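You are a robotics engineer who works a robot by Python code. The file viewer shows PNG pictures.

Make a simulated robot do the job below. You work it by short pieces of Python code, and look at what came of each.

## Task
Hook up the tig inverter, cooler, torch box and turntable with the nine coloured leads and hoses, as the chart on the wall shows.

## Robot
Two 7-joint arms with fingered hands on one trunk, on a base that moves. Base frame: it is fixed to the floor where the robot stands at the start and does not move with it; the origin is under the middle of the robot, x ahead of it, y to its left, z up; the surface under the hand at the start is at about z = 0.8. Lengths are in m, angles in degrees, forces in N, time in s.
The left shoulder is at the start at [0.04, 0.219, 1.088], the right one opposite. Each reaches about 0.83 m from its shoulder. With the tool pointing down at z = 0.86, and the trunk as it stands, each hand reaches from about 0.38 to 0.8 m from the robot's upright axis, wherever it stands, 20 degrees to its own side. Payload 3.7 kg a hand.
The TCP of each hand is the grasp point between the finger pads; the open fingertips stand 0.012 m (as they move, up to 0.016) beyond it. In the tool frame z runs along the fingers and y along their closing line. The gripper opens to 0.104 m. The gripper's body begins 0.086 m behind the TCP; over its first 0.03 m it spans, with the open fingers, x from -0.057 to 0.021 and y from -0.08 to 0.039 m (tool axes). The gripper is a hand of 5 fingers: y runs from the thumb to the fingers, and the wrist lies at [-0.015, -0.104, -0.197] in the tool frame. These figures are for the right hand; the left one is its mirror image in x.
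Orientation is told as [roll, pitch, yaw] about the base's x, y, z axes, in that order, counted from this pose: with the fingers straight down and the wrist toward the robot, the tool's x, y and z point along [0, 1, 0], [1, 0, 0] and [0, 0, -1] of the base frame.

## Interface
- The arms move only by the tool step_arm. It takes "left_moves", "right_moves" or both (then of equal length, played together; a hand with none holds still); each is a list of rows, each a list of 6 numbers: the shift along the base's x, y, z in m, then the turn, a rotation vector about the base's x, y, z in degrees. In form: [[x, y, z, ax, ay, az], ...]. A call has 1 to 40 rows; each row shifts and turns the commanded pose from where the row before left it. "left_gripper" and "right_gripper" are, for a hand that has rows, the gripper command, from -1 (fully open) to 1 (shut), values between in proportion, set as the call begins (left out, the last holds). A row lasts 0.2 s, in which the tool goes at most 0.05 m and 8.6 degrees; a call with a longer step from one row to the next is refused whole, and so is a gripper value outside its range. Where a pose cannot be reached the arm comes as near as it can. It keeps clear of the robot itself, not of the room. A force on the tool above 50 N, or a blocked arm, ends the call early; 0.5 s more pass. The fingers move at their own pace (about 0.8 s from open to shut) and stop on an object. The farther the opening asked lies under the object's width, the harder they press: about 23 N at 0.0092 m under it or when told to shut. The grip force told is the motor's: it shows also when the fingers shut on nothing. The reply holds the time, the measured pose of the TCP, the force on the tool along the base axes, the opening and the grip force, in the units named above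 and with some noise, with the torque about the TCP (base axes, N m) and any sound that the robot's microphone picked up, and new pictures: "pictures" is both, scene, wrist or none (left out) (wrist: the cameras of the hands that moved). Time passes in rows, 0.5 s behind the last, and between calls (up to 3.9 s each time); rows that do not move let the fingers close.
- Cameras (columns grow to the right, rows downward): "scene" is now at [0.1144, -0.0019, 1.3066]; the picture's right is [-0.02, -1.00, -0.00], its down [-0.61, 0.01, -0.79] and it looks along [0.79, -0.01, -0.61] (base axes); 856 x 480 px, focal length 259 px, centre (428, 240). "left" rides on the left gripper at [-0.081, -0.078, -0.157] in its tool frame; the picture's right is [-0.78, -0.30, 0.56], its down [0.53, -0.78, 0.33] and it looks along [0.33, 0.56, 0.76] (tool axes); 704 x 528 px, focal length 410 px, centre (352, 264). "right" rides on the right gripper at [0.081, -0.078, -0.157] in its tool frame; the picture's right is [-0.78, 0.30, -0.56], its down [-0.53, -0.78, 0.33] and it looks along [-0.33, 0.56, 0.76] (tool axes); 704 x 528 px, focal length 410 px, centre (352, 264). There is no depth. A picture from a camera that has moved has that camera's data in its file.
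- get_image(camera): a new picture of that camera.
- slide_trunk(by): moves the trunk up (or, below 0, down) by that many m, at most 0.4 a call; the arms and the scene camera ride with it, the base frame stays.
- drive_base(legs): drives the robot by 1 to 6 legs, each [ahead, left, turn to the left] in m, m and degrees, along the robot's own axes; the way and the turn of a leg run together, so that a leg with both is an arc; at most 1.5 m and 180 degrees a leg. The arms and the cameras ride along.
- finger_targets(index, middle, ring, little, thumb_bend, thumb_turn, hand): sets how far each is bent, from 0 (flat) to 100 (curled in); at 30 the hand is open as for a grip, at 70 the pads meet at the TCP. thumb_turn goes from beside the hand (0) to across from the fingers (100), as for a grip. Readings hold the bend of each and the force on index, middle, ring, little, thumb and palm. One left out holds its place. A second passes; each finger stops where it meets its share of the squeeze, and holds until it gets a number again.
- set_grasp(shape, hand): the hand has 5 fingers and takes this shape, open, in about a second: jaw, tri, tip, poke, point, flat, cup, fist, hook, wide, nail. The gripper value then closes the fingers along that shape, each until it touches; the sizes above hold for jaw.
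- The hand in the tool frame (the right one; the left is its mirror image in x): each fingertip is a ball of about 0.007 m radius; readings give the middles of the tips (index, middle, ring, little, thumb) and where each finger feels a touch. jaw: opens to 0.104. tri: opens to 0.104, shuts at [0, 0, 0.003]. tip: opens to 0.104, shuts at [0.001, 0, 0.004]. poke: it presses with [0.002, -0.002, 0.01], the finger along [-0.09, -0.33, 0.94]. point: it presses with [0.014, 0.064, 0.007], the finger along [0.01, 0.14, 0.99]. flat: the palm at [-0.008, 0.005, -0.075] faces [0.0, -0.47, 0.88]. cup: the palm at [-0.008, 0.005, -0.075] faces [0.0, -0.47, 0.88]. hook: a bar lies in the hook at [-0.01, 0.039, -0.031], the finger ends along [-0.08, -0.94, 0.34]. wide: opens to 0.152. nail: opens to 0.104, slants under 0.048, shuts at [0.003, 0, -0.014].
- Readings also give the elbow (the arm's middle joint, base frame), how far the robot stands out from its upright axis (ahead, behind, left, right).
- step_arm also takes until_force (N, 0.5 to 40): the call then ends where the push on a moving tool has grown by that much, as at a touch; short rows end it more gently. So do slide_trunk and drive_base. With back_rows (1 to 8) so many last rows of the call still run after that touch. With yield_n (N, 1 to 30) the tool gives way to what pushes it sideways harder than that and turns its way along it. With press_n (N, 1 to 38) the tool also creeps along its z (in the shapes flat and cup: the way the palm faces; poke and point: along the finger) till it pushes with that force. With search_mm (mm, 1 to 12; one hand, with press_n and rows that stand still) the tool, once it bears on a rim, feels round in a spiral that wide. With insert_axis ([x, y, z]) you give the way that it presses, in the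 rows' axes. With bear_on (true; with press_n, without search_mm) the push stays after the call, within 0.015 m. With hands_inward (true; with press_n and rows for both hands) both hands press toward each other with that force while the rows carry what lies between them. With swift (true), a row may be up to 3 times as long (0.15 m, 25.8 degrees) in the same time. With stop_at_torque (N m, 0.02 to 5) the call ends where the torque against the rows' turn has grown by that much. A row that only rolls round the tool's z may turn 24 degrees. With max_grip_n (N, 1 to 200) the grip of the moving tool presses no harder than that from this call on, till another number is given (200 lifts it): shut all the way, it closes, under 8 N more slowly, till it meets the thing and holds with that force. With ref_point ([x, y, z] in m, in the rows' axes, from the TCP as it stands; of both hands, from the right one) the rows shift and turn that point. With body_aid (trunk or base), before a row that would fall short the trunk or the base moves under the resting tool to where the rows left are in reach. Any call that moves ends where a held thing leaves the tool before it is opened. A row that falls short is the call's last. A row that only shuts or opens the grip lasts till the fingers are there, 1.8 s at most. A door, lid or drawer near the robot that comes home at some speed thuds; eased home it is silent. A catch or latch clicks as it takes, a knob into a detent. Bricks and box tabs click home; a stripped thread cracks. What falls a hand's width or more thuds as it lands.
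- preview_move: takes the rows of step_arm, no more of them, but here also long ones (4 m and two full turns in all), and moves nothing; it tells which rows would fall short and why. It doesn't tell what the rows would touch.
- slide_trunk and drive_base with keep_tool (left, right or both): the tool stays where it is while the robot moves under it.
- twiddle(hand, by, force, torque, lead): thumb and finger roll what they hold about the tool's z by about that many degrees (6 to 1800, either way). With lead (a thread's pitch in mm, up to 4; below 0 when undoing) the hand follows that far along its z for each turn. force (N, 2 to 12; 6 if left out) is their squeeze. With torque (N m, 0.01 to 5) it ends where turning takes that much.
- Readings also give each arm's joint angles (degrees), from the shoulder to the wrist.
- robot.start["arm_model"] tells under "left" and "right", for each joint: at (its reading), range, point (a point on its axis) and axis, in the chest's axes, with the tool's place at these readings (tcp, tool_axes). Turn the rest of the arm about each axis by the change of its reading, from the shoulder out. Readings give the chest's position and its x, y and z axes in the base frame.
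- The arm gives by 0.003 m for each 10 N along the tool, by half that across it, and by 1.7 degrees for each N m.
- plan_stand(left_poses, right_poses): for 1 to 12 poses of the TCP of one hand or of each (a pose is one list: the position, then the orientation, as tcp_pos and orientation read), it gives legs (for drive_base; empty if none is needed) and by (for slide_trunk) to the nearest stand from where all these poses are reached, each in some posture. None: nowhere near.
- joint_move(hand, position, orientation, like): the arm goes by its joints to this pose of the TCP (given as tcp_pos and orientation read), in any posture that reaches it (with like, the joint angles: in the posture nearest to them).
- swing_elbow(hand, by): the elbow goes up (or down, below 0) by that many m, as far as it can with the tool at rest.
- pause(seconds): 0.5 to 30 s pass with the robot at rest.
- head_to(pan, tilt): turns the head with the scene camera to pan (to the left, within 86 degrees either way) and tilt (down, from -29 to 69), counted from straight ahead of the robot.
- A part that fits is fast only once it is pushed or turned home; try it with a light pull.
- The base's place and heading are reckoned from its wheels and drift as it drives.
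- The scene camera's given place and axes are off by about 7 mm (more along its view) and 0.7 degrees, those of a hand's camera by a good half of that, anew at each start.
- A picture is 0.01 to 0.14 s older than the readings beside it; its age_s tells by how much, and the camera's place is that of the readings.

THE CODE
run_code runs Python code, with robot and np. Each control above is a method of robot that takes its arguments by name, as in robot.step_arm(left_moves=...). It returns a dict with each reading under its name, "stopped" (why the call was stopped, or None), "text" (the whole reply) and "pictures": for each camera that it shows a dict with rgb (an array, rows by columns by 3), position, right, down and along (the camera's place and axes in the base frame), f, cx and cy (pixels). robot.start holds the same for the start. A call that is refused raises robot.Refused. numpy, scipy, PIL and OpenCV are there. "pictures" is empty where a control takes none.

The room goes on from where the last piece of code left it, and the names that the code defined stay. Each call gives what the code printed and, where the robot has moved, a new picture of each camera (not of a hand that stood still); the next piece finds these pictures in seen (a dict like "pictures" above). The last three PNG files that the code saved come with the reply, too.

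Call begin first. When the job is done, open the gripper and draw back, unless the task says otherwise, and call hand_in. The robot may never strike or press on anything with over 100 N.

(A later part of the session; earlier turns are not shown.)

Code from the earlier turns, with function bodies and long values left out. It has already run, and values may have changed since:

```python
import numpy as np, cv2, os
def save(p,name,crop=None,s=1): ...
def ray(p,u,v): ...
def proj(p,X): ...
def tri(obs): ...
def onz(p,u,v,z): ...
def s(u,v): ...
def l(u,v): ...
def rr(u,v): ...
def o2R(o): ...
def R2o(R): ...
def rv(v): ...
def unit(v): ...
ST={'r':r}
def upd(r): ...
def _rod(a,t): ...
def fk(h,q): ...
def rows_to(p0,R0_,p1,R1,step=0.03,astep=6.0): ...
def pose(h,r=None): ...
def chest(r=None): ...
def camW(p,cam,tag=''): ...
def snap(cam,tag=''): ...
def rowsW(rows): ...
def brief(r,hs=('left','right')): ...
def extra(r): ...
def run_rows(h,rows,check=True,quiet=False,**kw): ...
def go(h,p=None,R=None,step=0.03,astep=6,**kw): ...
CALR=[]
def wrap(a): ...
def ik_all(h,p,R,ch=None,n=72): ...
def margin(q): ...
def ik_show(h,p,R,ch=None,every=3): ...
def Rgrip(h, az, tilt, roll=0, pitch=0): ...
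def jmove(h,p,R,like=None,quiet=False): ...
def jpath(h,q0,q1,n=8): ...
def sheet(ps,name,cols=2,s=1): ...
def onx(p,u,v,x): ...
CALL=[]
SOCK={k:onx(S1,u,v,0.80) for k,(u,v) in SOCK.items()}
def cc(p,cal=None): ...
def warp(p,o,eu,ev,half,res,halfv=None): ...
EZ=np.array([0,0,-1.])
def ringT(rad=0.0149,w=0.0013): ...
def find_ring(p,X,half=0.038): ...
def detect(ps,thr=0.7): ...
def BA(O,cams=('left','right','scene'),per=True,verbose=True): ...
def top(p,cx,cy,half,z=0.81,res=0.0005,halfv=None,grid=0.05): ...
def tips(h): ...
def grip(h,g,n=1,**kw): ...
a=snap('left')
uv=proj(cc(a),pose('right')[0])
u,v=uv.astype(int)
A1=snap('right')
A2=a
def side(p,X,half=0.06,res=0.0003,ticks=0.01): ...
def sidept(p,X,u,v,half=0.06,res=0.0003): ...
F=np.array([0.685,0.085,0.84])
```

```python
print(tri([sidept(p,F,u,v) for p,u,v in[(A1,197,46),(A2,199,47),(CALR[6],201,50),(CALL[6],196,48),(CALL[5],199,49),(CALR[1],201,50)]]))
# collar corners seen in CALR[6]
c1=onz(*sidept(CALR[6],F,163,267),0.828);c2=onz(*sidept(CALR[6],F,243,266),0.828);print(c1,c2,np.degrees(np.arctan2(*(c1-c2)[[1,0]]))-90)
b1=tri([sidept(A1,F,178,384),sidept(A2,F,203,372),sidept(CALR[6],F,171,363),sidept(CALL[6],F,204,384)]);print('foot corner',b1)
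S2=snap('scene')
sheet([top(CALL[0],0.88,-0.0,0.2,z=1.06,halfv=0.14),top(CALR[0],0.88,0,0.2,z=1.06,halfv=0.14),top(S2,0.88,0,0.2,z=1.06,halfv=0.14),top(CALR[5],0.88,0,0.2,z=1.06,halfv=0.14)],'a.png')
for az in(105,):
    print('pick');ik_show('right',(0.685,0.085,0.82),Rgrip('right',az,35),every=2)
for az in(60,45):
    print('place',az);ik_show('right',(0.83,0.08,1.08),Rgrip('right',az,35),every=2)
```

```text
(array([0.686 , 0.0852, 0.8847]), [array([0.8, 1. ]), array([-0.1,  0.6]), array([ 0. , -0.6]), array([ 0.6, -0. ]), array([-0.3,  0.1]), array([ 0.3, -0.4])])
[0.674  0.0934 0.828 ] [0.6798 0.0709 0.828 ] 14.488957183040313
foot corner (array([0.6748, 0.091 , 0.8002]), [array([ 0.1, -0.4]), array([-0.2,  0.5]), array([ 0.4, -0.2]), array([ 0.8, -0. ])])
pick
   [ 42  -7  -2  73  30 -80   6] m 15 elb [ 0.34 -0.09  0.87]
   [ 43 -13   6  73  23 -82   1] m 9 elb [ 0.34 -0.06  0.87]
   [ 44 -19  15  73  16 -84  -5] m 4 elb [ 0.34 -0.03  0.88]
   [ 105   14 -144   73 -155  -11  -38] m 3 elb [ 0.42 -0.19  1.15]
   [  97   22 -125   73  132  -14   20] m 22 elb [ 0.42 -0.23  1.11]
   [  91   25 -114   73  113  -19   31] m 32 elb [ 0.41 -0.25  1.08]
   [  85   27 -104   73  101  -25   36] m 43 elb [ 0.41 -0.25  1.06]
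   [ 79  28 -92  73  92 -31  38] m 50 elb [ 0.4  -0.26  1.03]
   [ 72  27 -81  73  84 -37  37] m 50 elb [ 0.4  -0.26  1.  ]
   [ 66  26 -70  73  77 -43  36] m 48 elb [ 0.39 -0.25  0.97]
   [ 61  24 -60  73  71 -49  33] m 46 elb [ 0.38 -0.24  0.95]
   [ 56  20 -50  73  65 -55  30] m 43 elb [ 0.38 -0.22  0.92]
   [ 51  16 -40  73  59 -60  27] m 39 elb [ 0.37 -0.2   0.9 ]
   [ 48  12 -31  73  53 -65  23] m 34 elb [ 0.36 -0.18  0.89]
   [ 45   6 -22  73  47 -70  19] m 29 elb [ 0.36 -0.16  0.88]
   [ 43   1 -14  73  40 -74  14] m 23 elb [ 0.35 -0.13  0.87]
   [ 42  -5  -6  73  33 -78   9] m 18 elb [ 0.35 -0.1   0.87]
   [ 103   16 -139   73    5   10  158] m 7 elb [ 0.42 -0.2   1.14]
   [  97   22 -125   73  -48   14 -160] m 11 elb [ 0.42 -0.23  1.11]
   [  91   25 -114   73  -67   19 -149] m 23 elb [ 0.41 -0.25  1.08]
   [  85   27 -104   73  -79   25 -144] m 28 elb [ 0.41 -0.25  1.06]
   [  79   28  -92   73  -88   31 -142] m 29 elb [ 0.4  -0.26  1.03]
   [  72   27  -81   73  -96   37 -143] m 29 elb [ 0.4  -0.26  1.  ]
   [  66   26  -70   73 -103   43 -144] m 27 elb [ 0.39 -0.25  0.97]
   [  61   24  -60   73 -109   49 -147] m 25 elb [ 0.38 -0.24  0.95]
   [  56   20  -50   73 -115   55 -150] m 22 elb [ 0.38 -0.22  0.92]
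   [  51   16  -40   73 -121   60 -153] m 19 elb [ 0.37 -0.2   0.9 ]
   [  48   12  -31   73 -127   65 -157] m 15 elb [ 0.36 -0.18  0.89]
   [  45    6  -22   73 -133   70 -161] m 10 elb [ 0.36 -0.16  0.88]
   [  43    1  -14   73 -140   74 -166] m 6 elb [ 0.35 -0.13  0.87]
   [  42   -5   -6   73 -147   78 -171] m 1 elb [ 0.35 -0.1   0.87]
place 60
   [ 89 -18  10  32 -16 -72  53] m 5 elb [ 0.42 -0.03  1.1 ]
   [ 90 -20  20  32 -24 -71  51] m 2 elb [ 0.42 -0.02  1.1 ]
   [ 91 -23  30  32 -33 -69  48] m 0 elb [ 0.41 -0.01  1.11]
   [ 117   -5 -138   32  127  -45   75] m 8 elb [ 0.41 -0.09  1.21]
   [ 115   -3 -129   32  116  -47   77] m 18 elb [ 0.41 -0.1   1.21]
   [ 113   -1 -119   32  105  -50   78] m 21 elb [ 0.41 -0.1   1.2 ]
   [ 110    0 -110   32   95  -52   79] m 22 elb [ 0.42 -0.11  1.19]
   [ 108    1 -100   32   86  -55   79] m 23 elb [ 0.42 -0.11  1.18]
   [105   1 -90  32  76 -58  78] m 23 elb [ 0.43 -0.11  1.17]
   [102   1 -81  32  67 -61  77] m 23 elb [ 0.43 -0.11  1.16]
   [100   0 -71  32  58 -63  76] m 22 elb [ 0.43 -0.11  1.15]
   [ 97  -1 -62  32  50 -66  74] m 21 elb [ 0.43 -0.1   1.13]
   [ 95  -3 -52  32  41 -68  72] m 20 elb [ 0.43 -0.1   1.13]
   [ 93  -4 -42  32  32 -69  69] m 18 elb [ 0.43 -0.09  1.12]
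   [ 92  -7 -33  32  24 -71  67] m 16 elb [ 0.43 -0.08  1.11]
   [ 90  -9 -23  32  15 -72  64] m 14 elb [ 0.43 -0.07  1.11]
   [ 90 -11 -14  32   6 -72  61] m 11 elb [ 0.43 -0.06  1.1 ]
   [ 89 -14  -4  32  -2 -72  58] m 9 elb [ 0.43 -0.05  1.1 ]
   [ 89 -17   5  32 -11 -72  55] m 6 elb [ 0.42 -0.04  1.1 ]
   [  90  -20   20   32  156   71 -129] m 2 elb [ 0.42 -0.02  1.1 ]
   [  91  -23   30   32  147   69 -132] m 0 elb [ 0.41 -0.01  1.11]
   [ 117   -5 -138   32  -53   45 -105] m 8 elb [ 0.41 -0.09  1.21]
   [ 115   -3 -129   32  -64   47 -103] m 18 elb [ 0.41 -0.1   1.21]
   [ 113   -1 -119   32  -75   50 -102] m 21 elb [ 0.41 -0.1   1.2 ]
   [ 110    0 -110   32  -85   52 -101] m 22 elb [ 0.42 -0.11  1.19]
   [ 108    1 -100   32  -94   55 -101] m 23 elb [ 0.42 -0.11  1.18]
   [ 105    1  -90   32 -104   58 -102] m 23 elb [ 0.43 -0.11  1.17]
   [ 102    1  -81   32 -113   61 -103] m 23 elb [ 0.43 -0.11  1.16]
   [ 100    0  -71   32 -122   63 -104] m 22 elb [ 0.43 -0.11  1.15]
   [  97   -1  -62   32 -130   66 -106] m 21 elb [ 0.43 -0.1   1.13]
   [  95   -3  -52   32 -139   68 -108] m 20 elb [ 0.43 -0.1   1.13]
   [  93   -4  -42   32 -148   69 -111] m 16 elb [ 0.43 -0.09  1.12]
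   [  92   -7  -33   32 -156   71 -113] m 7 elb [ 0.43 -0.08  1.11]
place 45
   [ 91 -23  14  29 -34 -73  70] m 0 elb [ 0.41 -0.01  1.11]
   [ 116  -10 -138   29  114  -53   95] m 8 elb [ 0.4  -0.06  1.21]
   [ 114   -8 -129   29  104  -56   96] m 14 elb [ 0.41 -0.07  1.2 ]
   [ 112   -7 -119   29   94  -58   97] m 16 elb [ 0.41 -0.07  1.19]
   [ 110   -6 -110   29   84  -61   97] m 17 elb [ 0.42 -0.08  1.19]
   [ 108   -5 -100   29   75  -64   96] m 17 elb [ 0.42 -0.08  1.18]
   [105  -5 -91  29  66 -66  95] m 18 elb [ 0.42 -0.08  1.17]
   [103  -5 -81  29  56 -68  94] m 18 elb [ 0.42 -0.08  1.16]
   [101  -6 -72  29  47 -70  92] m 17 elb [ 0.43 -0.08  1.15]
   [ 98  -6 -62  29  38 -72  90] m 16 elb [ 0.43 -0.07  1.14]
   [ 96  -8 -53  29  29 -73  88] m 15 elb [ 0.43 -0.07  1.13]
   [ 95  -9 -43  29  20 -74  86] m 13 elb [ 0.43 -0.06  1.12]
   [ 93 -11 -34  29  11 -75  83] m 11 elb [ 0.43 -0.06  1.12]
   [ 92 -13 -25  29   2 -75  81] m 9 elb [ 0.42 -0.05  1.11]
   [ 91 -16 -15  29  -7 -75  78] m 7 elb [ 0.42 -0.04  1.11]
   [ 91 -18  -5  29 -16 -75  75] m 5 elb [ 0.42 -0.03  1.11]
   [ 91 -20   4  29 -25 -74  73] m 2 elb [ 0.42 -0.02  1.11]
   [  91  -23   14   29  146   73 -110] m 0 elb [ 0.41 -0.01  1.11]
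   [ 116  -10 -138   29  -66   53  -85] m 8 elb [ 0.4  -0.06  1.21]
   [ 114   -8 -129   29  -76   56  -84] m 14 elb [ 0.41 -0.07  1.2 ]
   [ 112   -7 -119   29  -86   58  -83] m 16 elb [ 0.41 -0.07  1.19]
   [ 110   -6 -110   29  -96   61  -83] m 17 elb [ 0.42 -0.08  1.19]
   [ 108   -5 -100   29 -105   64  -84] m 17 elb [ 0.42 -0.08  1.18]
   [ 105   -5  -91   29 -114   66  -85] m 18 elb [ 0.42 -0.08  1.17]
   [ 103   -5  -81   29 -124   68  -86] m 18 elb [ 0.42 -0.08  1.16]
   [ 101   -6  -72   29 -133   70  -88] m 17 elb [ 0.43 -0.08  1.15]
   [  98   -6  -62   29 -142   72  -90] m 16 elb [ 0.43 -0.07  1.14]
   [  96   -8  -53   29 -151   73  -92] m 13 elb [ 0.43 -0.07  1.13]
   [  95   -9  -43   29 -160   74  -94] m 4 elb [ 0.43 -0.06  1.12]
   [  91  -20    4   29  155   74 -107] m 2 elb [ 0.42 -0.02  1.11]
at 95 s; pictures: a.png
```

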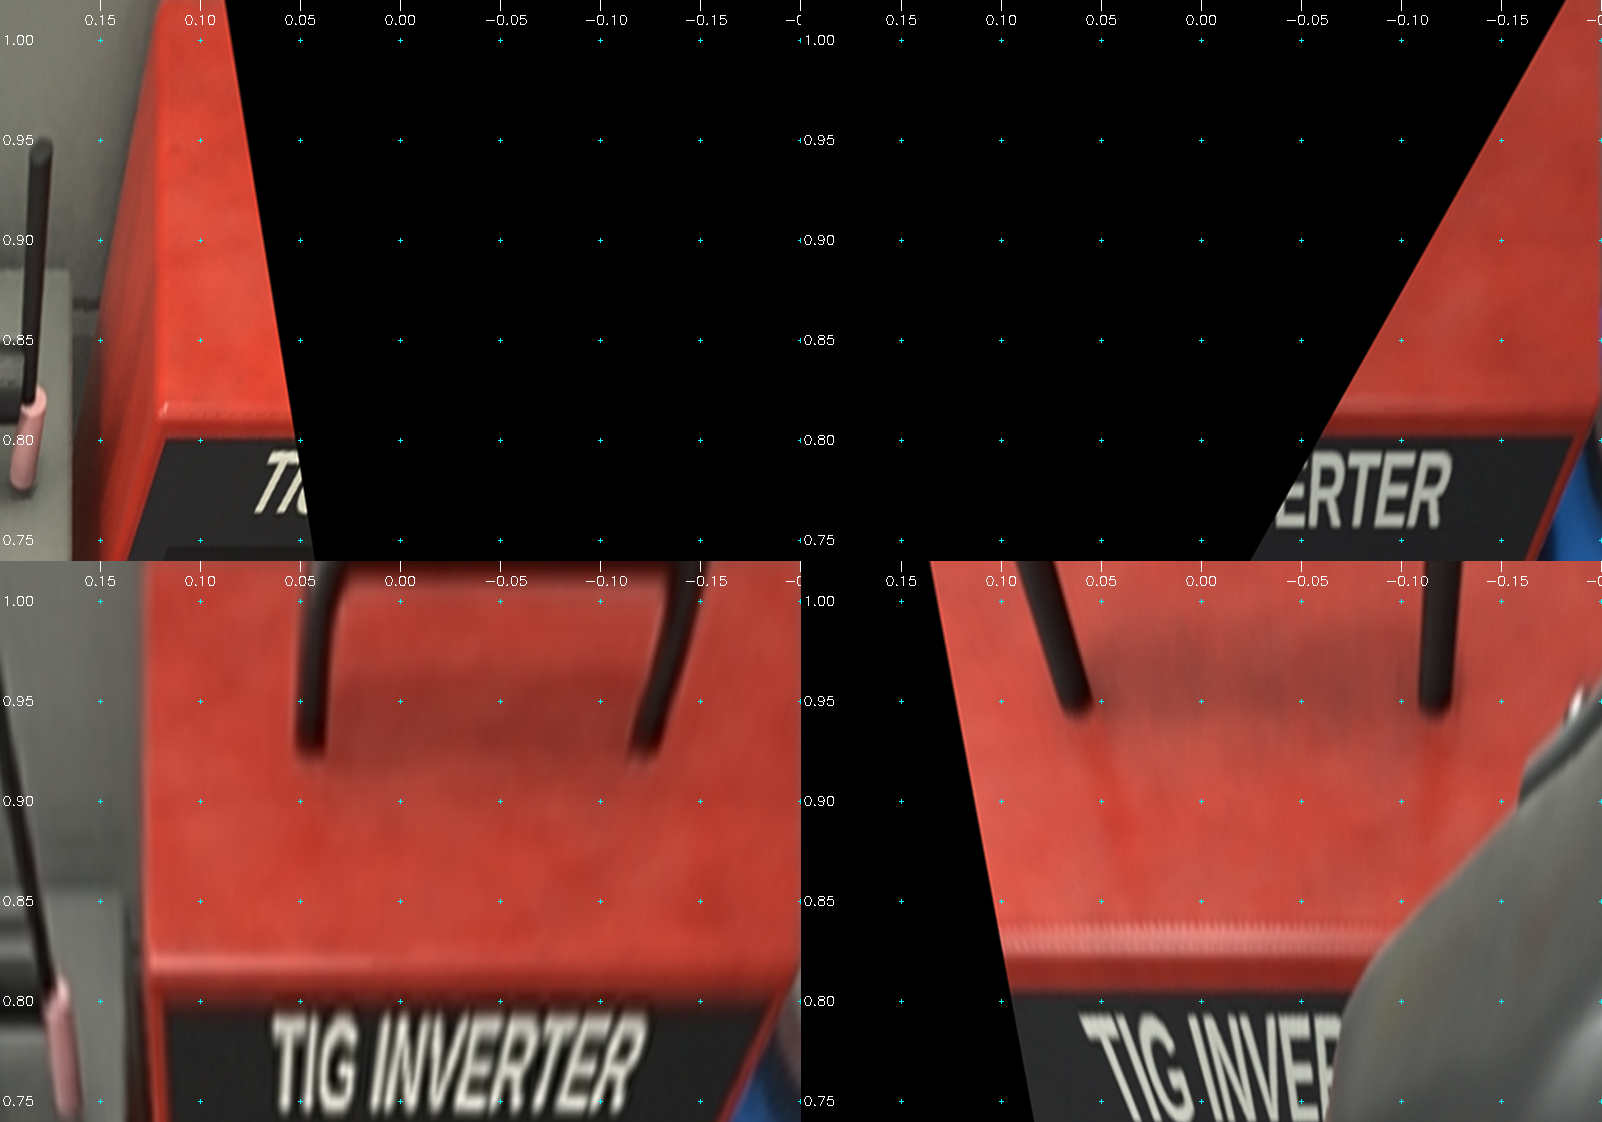

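```python
BOX={'table':((0.39,-0.45,0),(1.2,2,0.80)),'cooler':((0.795,0.365,0.8),(1.1,0.57,1.055)),'torchbox':((0.795,0.145,0.8),(1.1,0.35,1.003)),'torch':((0.83,0.15,1.0),(0.95,0.36,1.11)),
'inverter':((0.795,-0.195,0.8),(1.1,0.128,1.07)),'handle':((0.885,-0.13,1.07),(0.92,0.06,1.125)),'turntable':((0.794,-0.42,0.8),(1.1,-0.215,1.003)),'disc':((0.80,-0.41,1.0),(1.0,-0.22,1.035)),
'fixture':((0.47,0.61,0.8),(0.72,0.72,0.86)),'rods':((0.48,0.635,0.8),(0.70,0.69,1.11)),'spear':((0.63,0.535,0.8),(0.67,0.575,0.91)),'screen':((-1,-0.7,0),(0.45,-0.56,2))}
def hand_pts(h):
    s=1 if h=='right' else -1
    P=[('cam',(0.081+0.004,-0.078-0.007,-0.157-0.01),0.031),('wrist',(-0.015,-0.104,-0.197),0.065),('cuff',(-0.015,-0.06,-0.138),0.045),
       ('palm',(0.004,0.02,-0.078),0.02),('palm',(-0.04,0.02,-0.082),0.018),('palm',(-0.036,-0.02,-0.11),0.022),('thenar',(0.004,-0.042,-0.075),0.02),('thenar',(0.004,-0.042,-0.05),0.016),
       ('curl',(-0.028,0.025,-0.032),0.009),('curl',(-0.044,0.025,-0.04),0.009),('curl',(-0.028,0.002,-0.032),0.008),('index',(0.004,0.035,-0.03),0.009)]
    return [(n,np.array(p)*[s,1,1],r_) for n,p,r_ in P]
def boxd(X,b):
    lo,hi=np.array(b[0]),np.array(b[1]);d=np.maximum(lo-X,X-hi)
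    return np.linalg.norm(np.maximum(d,0))+min(d.max(),0)
def clear(h,p,R):
    return sorted((round(boxd(p+R@q,b)-r_,4),n,k) for n,q,r_ in hand_pts(h) for k,b in BOX.items())
def check_rows(h,rows,lim=0.002):
    p,R=pose(h);worst=(9,)
    for x in rows:
        p=p+np.array(x[:3]);R=rv(x[3:])@R;c=clear(h,p,R)[0]
        if c[0]<worst[0]:worst=c
    if worst[0]<lim: raise RuntimeError('clearance %s'%(worst,))
    return worst
_run_rows=run_rows
def run_rows(h,rows,check=True,**kw):
    if check and 'ref_point' not in kw: check_rows(h,rows)
    return _run_rows(h,rows,check=check,**kw)
def w2g(w): return float(np.clip(1-(w+0.0005)/0.052,-1,1))
TIPZ=np.array([0,0,0.0033])
def tcp_for(P,R): return np.asarray(P,float)-R@TIPZ
go('left',(0.52,0.36,1.08),(0,-20,-20))
FIN0=np.array([0.686,0.0852,0.80])
Rf=Rgrip('right',104.5,38)
print(clear('right',tcp_for(FIN0+[0,0,0.02],Rf),Rf)[:3])
go('right',(0.66,0.0,0.96),Rf,g=w2g(0.042))
go('right',tcp_for(FIN0+[0.01,-0.04,0.045],Rf),Rf)
robot.pause(seconds=0.5);a=snap('right');tips('right')
```

```text
left pos [0.5202 0.3601 1.0781] ori [ -0.3 -19.6 -20.1] F [-0.6 -1.1 -0.6] T [-0.01 -0.01 -0.04] open 0.1037 gf 0.1 elb [0.19 0.62 1.1 ] q [90, 80, -58, 126, 83, -65, 30]
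[(np.float64(0.018), 'curl', 'table'), (np.float64(0.0216), 'curl', 'table'), (np.float64(0.0226), 'curl', 'table')]
right pos [ 0.6587 -0.0018  0.9611] ori [38.2  0.3 14.4] F [ 0.2 -0.2 -0.1] T [ 0.   -0.05 -0.01] open 0.0408 gf 0.0 elb [ 0.36 -0.31  1.01] q [69, 39, -53, 86, 84, -62, 37]
right pos [0.6967 0.0423 0.8469] ori [38.   0.1 14.5] F [-0.1 -0.3 -0.2] T [-0.01  0.01  0.01] open 0.0408 gf 0.1 elb [ 0.38 -0.26  0.96] q [62, 28, -57, 72, 80, -50, 27]
right tip open 0.0408 bend [53.0, 93.0, 95.0, 96.0, 55.0, 100.0] ff [0.0, 0.1, 0.0, 0.1, 0.0, 0.1]
[[-0.0005  0.0277  0.0042]
 [-0.0086 -0.0045 -0.048 ]
 [-0.0243 -0.0067 -0.0567]
 [-0.0365 -0.0084 -0.0623]
 [-0.0006 -0.0298  0.0029]]
at 101 s; pictures: scene, right, left
```

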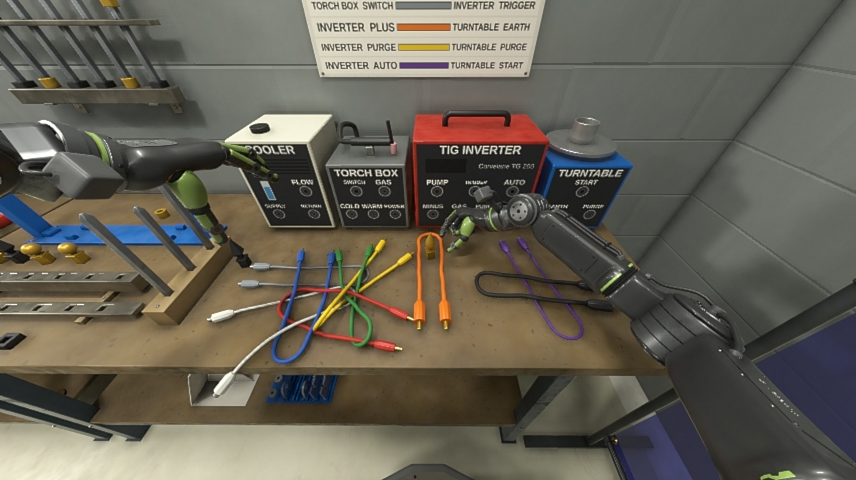

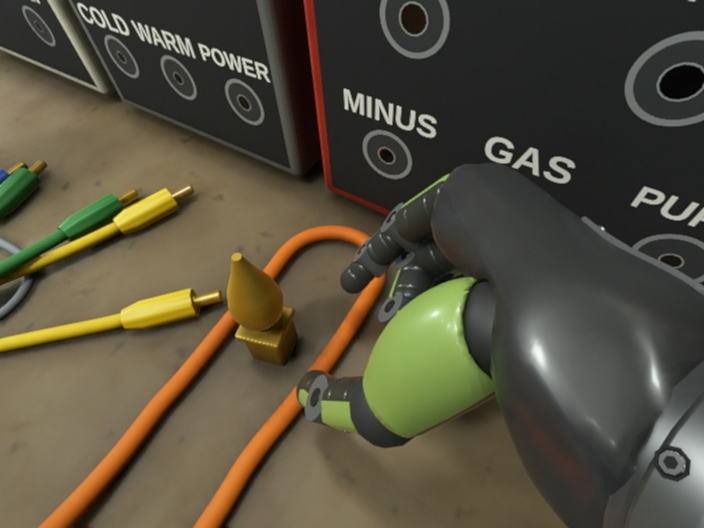

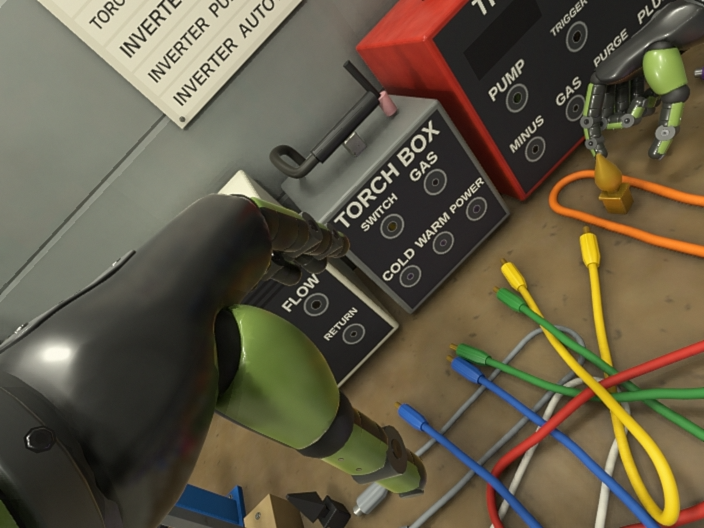

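```python
go('right',tcp_for(FIN0+[0.003,-0.012,0.022],Rf),Rf,step=0.012,quiet=True)
go('right',tcp_for(FIN0+[0,0,0.018],Rf),Rf,step=0.008)
grip('right',1.0,max_grip_n=12);tips('right')
b=snap('right')
p,R=pose('right');go('right',p+[0,0,0.03],R,step=0.01);tips('right')
save(b,'a.png',(220,200,480,420),3)
```

```text
right pos [0.6858 0.0814 0.8216] ori [38.1 -0.1 14.6] F [-0.3 -0.3 -0.1] T [-0.    0.01  0.  ] open 0.0408 gf 0.1 elb [ 0.38 -0.25  0.95] q [60, 25, -59, 73, 75, -47, 32]
right pos [0.686  0.0809 0.8211] ori [38.   0.  14.5] F [ 0.5  0.2 -0.4] T [-0.02 -0.02 -0.05] open 0.0171 gf 11.6 elb [ 0.38 -0.25  0.95] q [60, 25, -59, 73, 74, -47, 32]
  >> left_mean force: [-0.03, -0.02, 0.1] | right_mean force: [0.12, 0.03, -0.02] | right_touch: [[-0.0003, 0.0071, 0.0038], -, -, -, [0.0, -0.0135, 0.0016]]
right tip open 0.0171 bend [65.0, 96.0, 98.0, 99.0, 62.0, 100.0] ff [11.3, 0.1, 0.0, 0.0, 11.4, 0.0]
[[ 0.0009  0.0118  0.0042]
 [-0.0088 -0.0029 -0.0516]
 [-0.0254 -0.0067 -0.06  ]
 [-0.0356 -0.008  -0.0643]
 [-0.0004 -0.0175  0.0014]]
right pos [0.6861 0.0798 0.8521] ori [38.  -0.1 14.5] F [-1.1 -0.  -0.9] T [-0.01  0.01  0.01] open 0.0163 gf 11.9 elb [ 0.38 -0.25  0.96] q [62, 25, -58, 75, 74, -50, 34]
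  >> right_touch: [[0.0005, 0.0081, 0.0044], -, -, -, [0.0001, -0.0128, 0.0016]]
right tip open 0.0163 bend [65.0, 100.0, 100.0, 100.0, 61.0, 100.0] ff [11.4, 0.0, 0.0, 0.1, 11.4, 0.1]
[[ 0.0009  0.0118  0.0042]
 [-0.0083 -0.0021 -0.0584]
 [-0.0255 -0.0059 -0.0649]
 [-0.0367 -0.0066 -0.0701]
 [-0.0004 -0.0175  0.0014]]
at 106 s; pictures: scene, right, a.png
```

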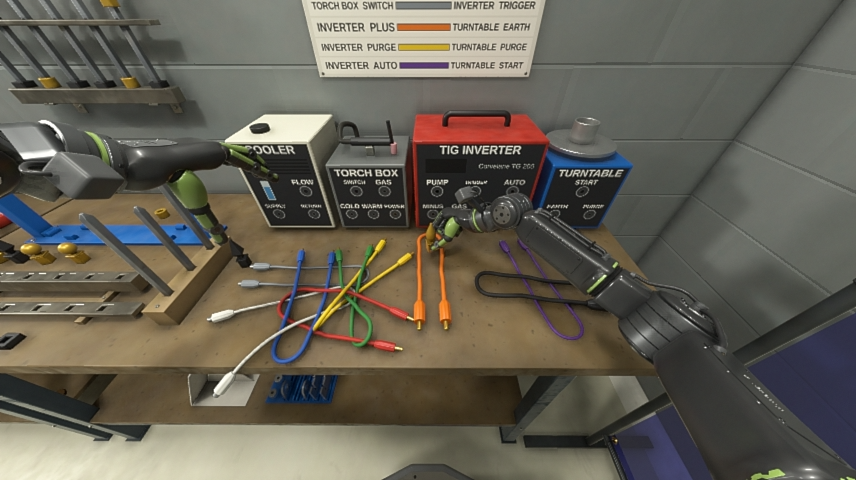

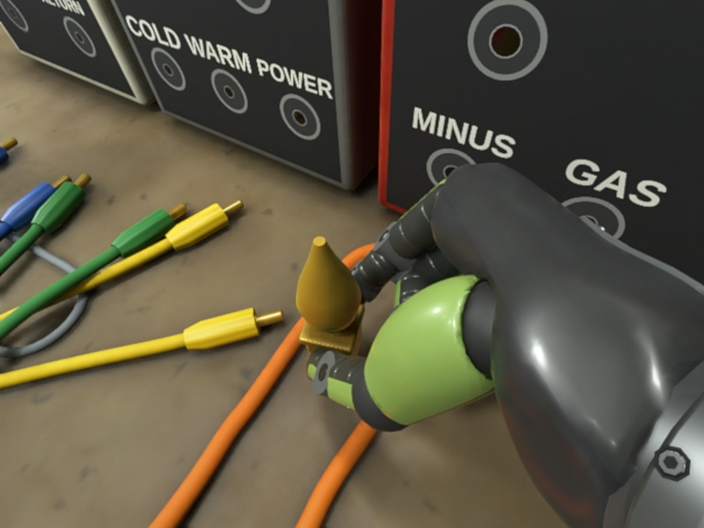

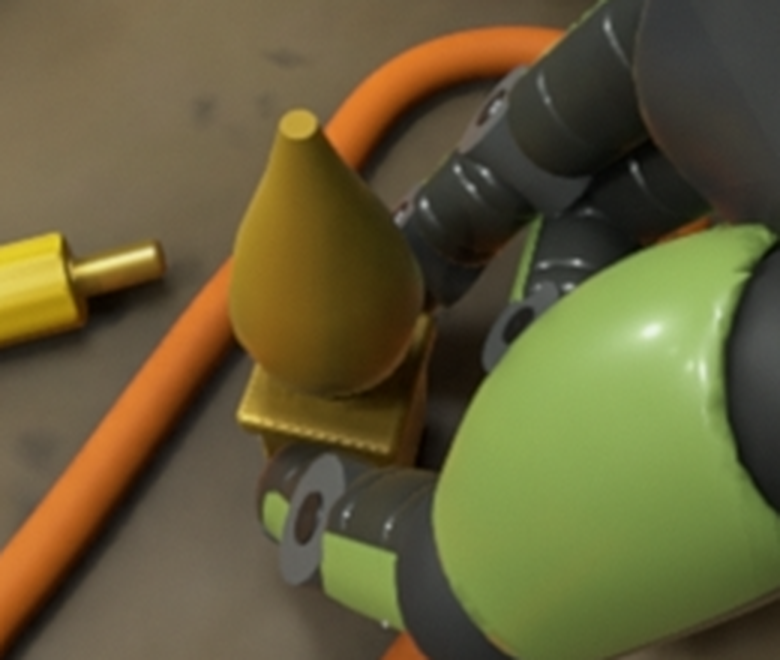

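```python
Rp=Rgrip('right',60,38)
go('right',(0.68,0.02,1.0),Rf,quiet=True)
go('right',(0.70,-0.05,1.125),Rp)
go('right',(0.83,-0.06,1.115),Rp)
c=snap('right');c2=snap('left')
r=run_rows('right',[[0,0,-0.004,0,0,0]]*9,until_force=3,check=False)
```

```text
>> right_touch: [[-0.0001, 0.0077, 0.0042], -, -, -, [-0.0008, -0.0126, 0.0015]]
right pos [ 0.6997 -0.0492  1.1265] ori [ 37.9  -0.1 -29.7] F [ 0.5 -0.4 -1.3] T [-0.01 -0.01  0.01] open 0.0164 gf 11.9 elb [ 0.39 -0.3   1.11] q [92, 36, -56, 89, 58, -84, 88]
  >> right_touch: [[0.0012, 0.0078, 0.0035], -, -, -, [0.0018, -0.0127, 0.0016]]
right pos [ 0.8295 -0.0621  1.1143] ori [ 37.7   0.1 -30. ] F [ 0.   0.  -0.9] T [-0.02  0.01  0.01] open 0.0164 gf 11.8 elb [ 0.42 -0.21  1.14] q [97, 18, -60, 45, 58, -68, 66]
  >> right_touch: [[0.0004, 0.0076, 0.0044], -, -, -, [0.0008, -0.013, 0.0023]]
right pos [ 0.8294 -0.0616  1.0901] ori [ 37.9   0.  -30. ] F [ 0.4 -0.6  0.9] T [ 0.   -0.01  0.05] open 0.0154 gf 11.8 elb [ 0.42 -0.22  1.11] q [94, 20, -59, 48, 57, -66, 68]
STOPPED: stopped in row 8 (right hand): the force on the tool changed by as much as was asked; the commanded pose now lies on the row's line, as far along as the tool got
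  >> right_touch: [[0.0017, 0.009, 0.0046], -, -, -, [0.0009, -0.0115, 0.0013]] | stopped in row 8 (right hand): the force on the tool changed by as much as was asked; the commanded pose now lies on the row's line, as far along as the tool got
at 114 s; pictures: scene, right
```

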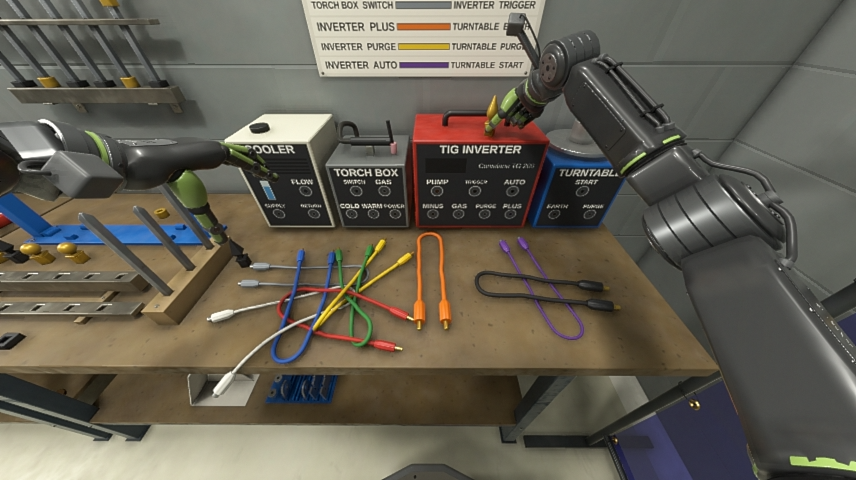

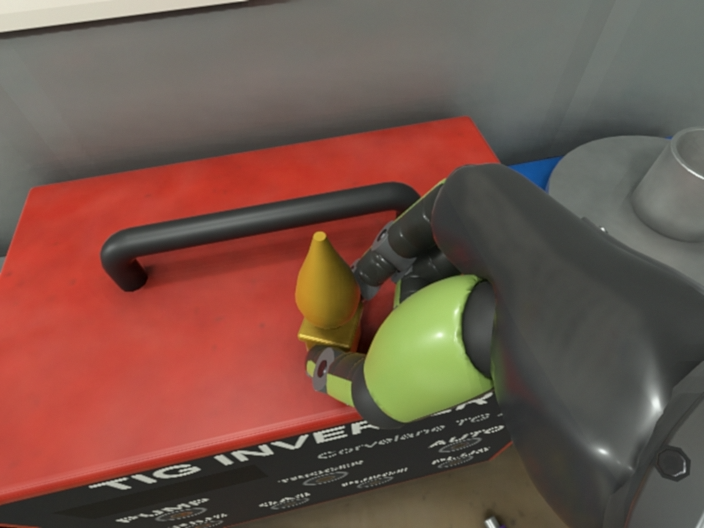

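```python
FINPARK=pose('right')
grip('right',w2g(0.042),quiet=True)
p,R=pose('right');d=rv([0,0,60])@[1,0,0]
go('right',p-0.05*d+[0,0,0.025],Rp,step=0.012)
a=snap('right');save(a,'a.png')
go('right',(0.66,-0.12,1.10),Rgrip('right',60,35))
```

```text
>> left_mean force: [0.11, 0.16, -0.24] | right_mean force: [0.0, -0.05, 0.43]
right pos [ 0.8053 -0.1062  1.1156] ori [ 37.9  -0.1 -30.1] F [-1.   0.2  0.2] T [-0.01 -0.   -0.01] open 0.0424 gf 0.2 elb [ 0.41 -0.26  1.12] q [94, 27, -57, 56, 59, -71, 67]
right pos [ 0.6596 -0.118   1.1014] ori [ 35.2   0.1 -30.1] F [-0.9  0.5 -0.9] T [ 0.02 -0.03  0.  ] open 0.0424 gf 0.0 elb [ 0.34 -0.35  1.09] q [87, 48, -54, 100, 62, -85, 86]
at 119 s; pictures: scene, right, a.png
```

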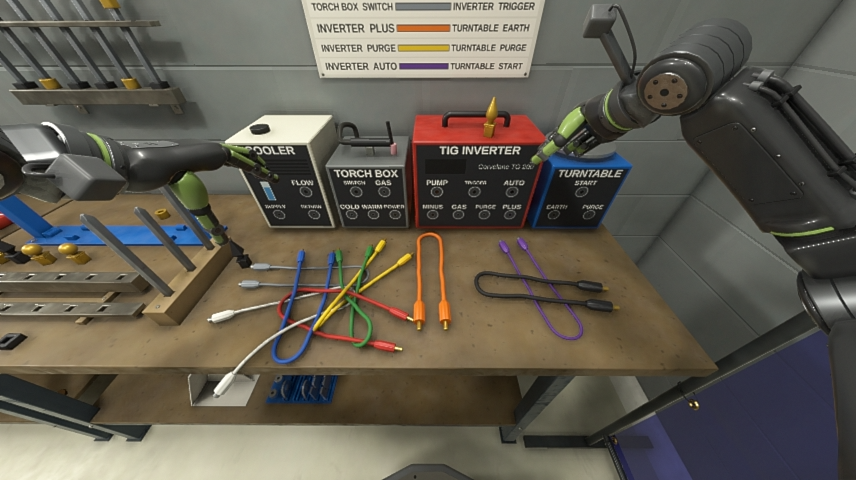

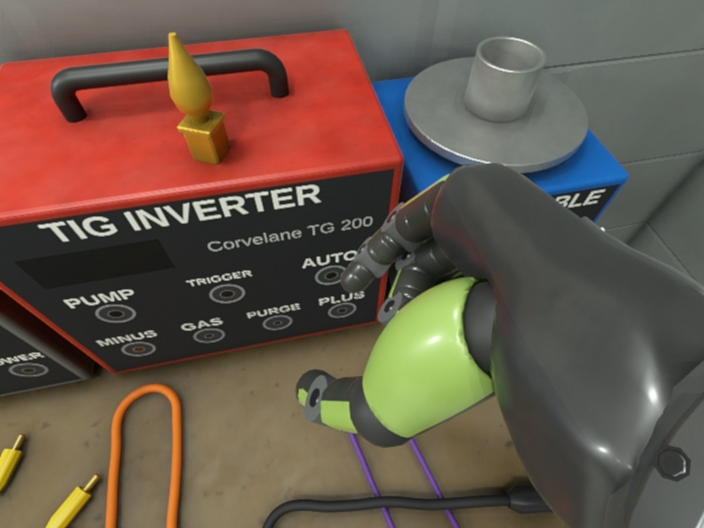

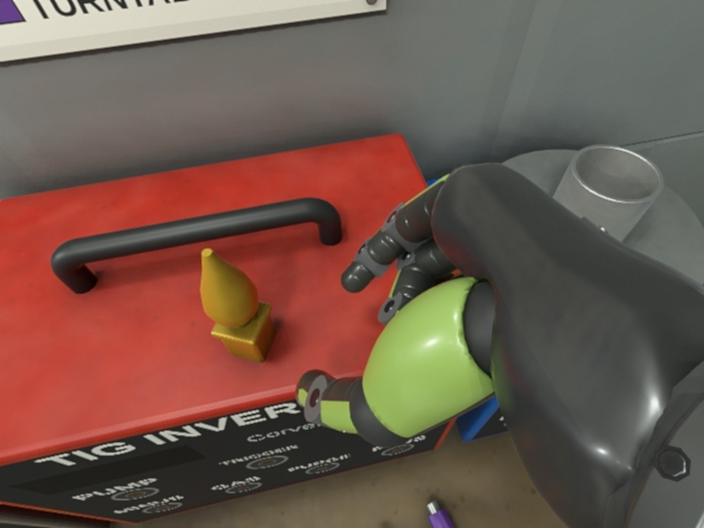

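```python
CH0=chest()
def best(h,p,R,dz=0,dy=0,dx=0,zmin=0.93):
    c,C=CH0;q,E=ik_all(h,p,R,(c+[dx,dy,dz],C),n=36)
    if len(q)==0:return -99,None,None
    m=margin(q);m[E[:,2]<zmin]=-98;m[(q[:,1]>88)]=-97;i=m.argmax();return int(m[i]),q[i],E[i]
azs=list(range(-180,180,30));print('az',' '*22,azs)
for h,P in [('right',(0.55,-0.29)),('right',(0.51,0.08)),('right',(0.45,0.16)),('right',(0.7,0.15)),('left',(0.51,0.08)),('left',(0.45,0.16)),('left',(0.7,0.22)),('left',(0.68,0.42)),('left',(0.55,0.52))]:
    for dz in(0,0.14):
        print(h,P,dz,[best(h,(*P,0.81),Rgrip(h,az,38),dz)[0] for az in azs])
print('insertion')
for k,X in SOCK.items():
    print(k,[(h,[best(h,X-[0.025,0,0],Rgrip(h,0,38,roll=ro*(1 if h=='right' else -1)),dz)[0] for dz in(0,0.1) for ro in(0,25)]) for h in('left','right')])
```

```text
az                        [-180, -150, -120, -90, -60, -30, 0, 30, 60, 90, 120, 150]
right (0.55, -0.29) 0 [-99, -99, -99, 8, 9, 13, 15, 20, 33, 54, 38, 16]
right (0.55, -0.29) 0.14 [-99, -99, -99, 15, 19, 20, 40, 39, 50, 62, 34, -99]
right (0.51, 0.08) 0 [39, 10, -99, -99, -1, 5, 11, 17, 16, 20, 36, 50]
right (0.51, 0.08) 0.14 [26, -99, -99, -99, -99, 3, 11, 20, 35, 39, 54, 48]
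right (0.45, 0.16) 0 [36, 17, -99, -99, -11, -6, -1, 6, 17, 16, 27, 47]
right (0.45, 0.16) 0.14 [28, -99, -99, -99, -99, -7, 1, 10, 35, 35, 45, 45]
right (0.7, 0.15) 0 [-99, -99, -99, -99, -99, -99, -4, 20, 35, 41, 32, -99]
right (0.7, 0.15) 0.14 [-99, -99, -99, -99, -99, -99, -99, 12, 28, 32, -99, -99]
left (0.51, 0.08) 0 [36, 52, 37, 22, 19, 17, 8, 2, -5, -99, -99, -99]
left (0.51, 0.08) 0.14 [20, 45, 54, 40, 37, 20, 9, 0, -99, -99, -99, -99]
left (0.45, 0.16) 0 [35, 42, 23, 7, 1, 9, 13, 11, 9, 10, 14, 25]
left (0.45, 0.16) 0.14 [44, 57, 41, 27, 23, 19, 10, 9, 8, 9, 13, 25]
left (0.7, 0.22) 0 [-99, -99, 42, 64, 50, 30, 25, 13, -99, -99, -99, -99]
left (0.7, 0.22) 0.14 [-99, -99, -99, 54, 55, 40, 24, -99, -99, -99, -99, -99]
left (0.68, 0.42) 0 [-99, -99, -99, 63, 54, 44, 23, 19, 11, -99, -99, -99]
left (0.68, 0.42) 0.14 [-99, -99, -99, 38, 69, 57, 39, 28, -99, -99, -99, -99]
left (0.55, 0.52) 0 [-99, -99, 40, 55, 40, 26, 23, 16, 13, 10, -99, -99]
left (0.55, 0.52) 0.14 [-99, -99, -99, 58, 58, 44, 42, 24, 20, 18, -99, -99]
insertion
SUPPLY [('left', [39, 46, 47, 47]), ('right', [-99, -99, -99, -99])]
RETURN [('left', [31, 43, 37, 43]), ('right', [-99, -99, -99, -99])]
FLOW [('left', [33, 43, 31, 41]), ('right', [-99, -99, -99, -99])]
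COLD [('left', [31, 42, 30, 36]), ('right', [-99, -99, -99, -99])]
WARM [('left', [29, 41, 26, 39]), ('right', [-99, -99, -99, -99])]
POWER [('left', [21, 35, 15, 31]), ('right', [-99, -99, -99, -99])]
SWITCH [('left', [27, 39, 33, 39]), ('right', [-99, -99, -99, -99])]
TGAS [('left', [24, 36, 24, 37]), ('right', [-99, -99, -99, -99])]
PUMP [('left', [-99, 13, -99, 11]), ('right', [7, 23, 1, 22])]
TRIG [('left', [-99, -99, -99, -99]), ('right', [26, 36, 25, 38])]
AUTO [('left', [-99, -99, -99, -99]), ('right', [30, 39, 30, 41])]
MINUS [('left', [-99, 15, -99, 8]), ('right', [-1, 21, -99, 16])]
IGAS [('left', [-99, -99, -99, -99]), ('right', [20, 34, 14, 30])]
IPURGE [('left', [-99, -99, -99, -99]), ('right', [29, 40, 27, 39])]
PLUS [('left', [-99, -99, -99, -99]), ('right', [30, 43, 31, 37])]
EARTH [('left', [-99, -99, -99, -99]), ('right', [32, 46, 40, 45])]
START [('left', [-99, -99, -99, -99]), ('right', [34, 46, 38, 45])]
TPURGE [('left', [-99, -99, -99, -99]), ('right', [42, 51, 49, 43])]
at 119 s; pictures: none, as the robot has not moved
```

```python
r=upd(robot.slide_trunk(by=0.08));brief(r);print(chest()[0])
go('right',(0.60,-0.25,1.0),Rgrip('right',20,38))
go('right',(0.56,-0.26,0.93),Rgrip('right',-30,38))
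robot.pause(seconds=0.5);a=snap('right')
save(top(a,0.57,-0.27,0.12,z=0.813,res=0.00025,grid=0.02),'a.png')
```

```text
left pos [0.5202 0.3593 1.1584] ori [ -0.1 -19.7 -20.2] F [0.6 0.5 0.3] T [-0.01 -0.01 -0.03] open 0.1037 gf 0.1 elb [0.19 0.61 1.18] q [90, 80, -58, 126, 83, -65, 29]
right pos [ 0.6599 -0.119   1.1799] ori [ 35.2   0.1 -30.2] F [ 0.8 -0.  -0.4] T [-0.02  0.04 -0.02] open 0.0424 gf 0.1 elb [ 0.34 -0.36  1.17] q [88, 49, -55, 100, 63, -85, 86]
[0.0792 0.09   1.1649]
right pos [ 0.5996 -0.2485  0.9998] ori [ 37.9  -0.1 -69.7] F [0.3 0.2 0.5] T [0.   0.03 0.01] open 0.0424 gf 0.0 elb [ 0.24 -0.42  1.12] q [64, 68, -64, 123, 32, -89, 133]
right pos [ 0.5608 -0.2602  0.9314] ori [  38.3   -0.2 -120.1] F [ 0.   0.  -0.3] T [-0.01 -0.01 -0.02] open 0.0424 gf 0.0 elb [ 0.27 -0.13  0.89] q [25, 0, -5, 108, -56, -114, 105]
at 128 s; pictures: scene, right, left, a.png
```

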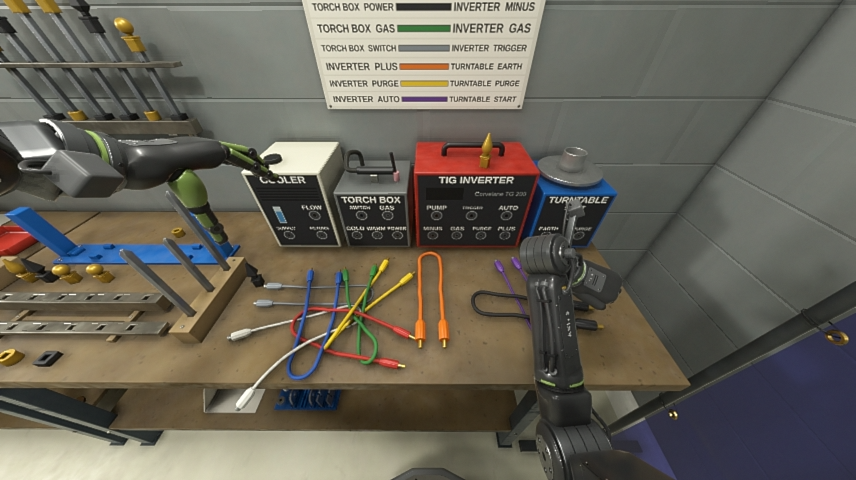

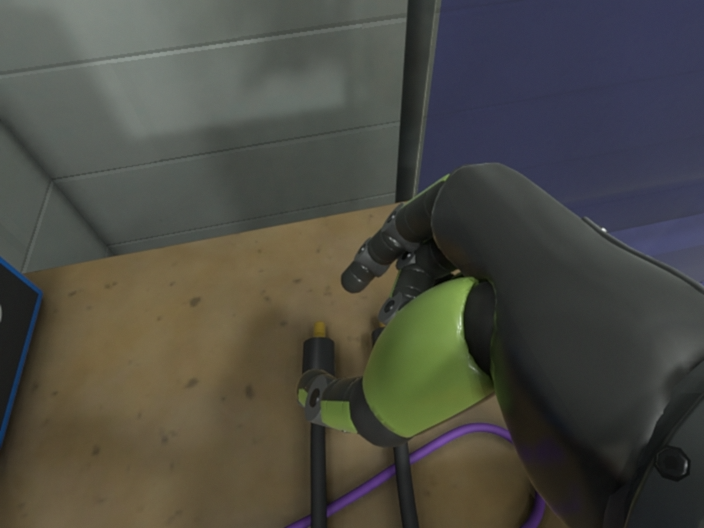

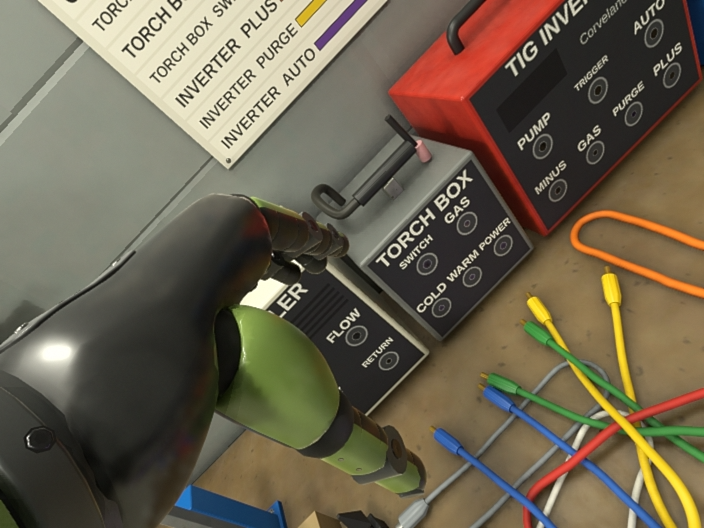

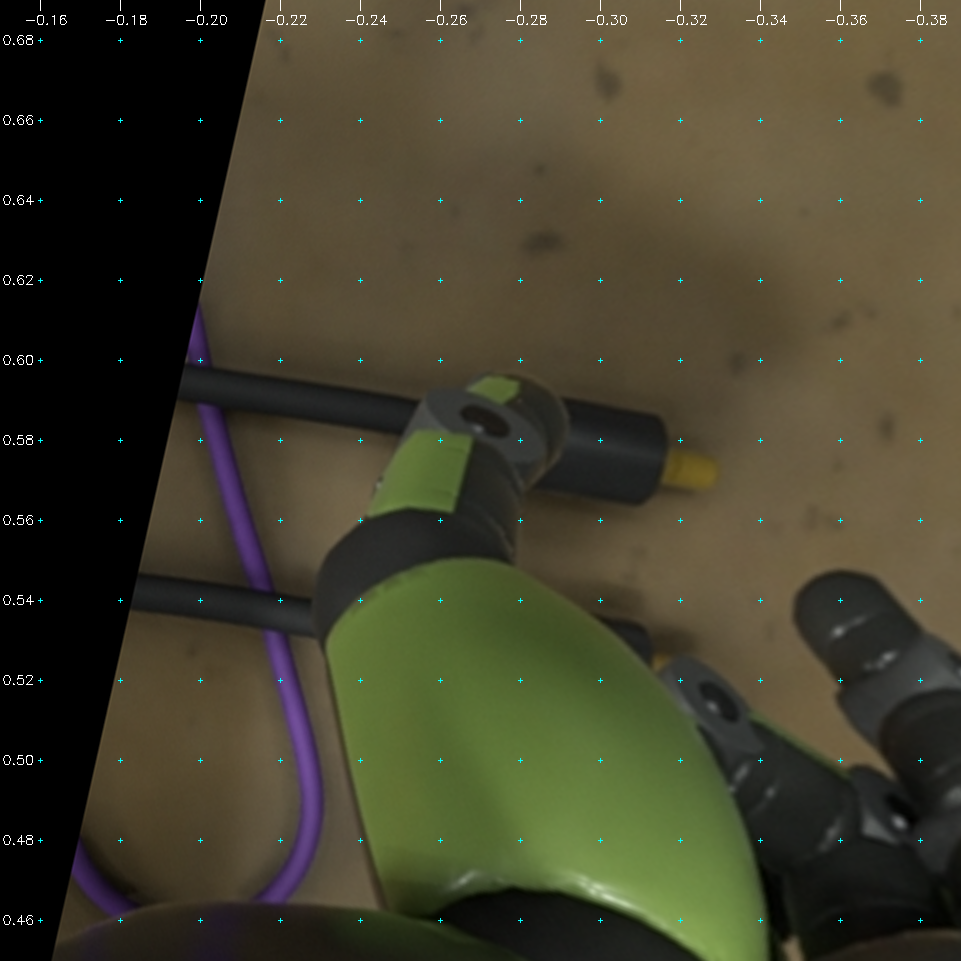

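```python
go('right',(0.60,-0.25,1.0),Rgrip('right',20,30))
go('right',(0.55,-0.33,0.93),Rgrip('right',83,-5))
robot.pause(seconds=0.5);a=snap('right')
save(top(a,0.57,-0.27,0.12,z=0.813,res=0.00025,grid=0.02),'a.png')
```

```text
right pos [ 0.5988 -0.2504  0.9984] ori [ 29.7   0.1 -70.1] F [ 0.  -0.6  0.3] T [-0.03 -0.03  0.  ] open 0.0424 gf 0.1 elb [ 0.3  -0.19  0.91] q [32, 11, 5, 119, -15, -110, 62]
right pos [ 0.551  -0.3294  0.9302] ori [-4.6  0.  -7.1] F [-0.5  0.2 -0.4] T [ 0.03 -0.03  0.  ] open 0.0424 gf 0.1 elb [ 0.23 -0.32  0.94] q [20, 36, 12, 111, 30, -98, 4]
at 134 s; pictures: scene, right, a.png
```

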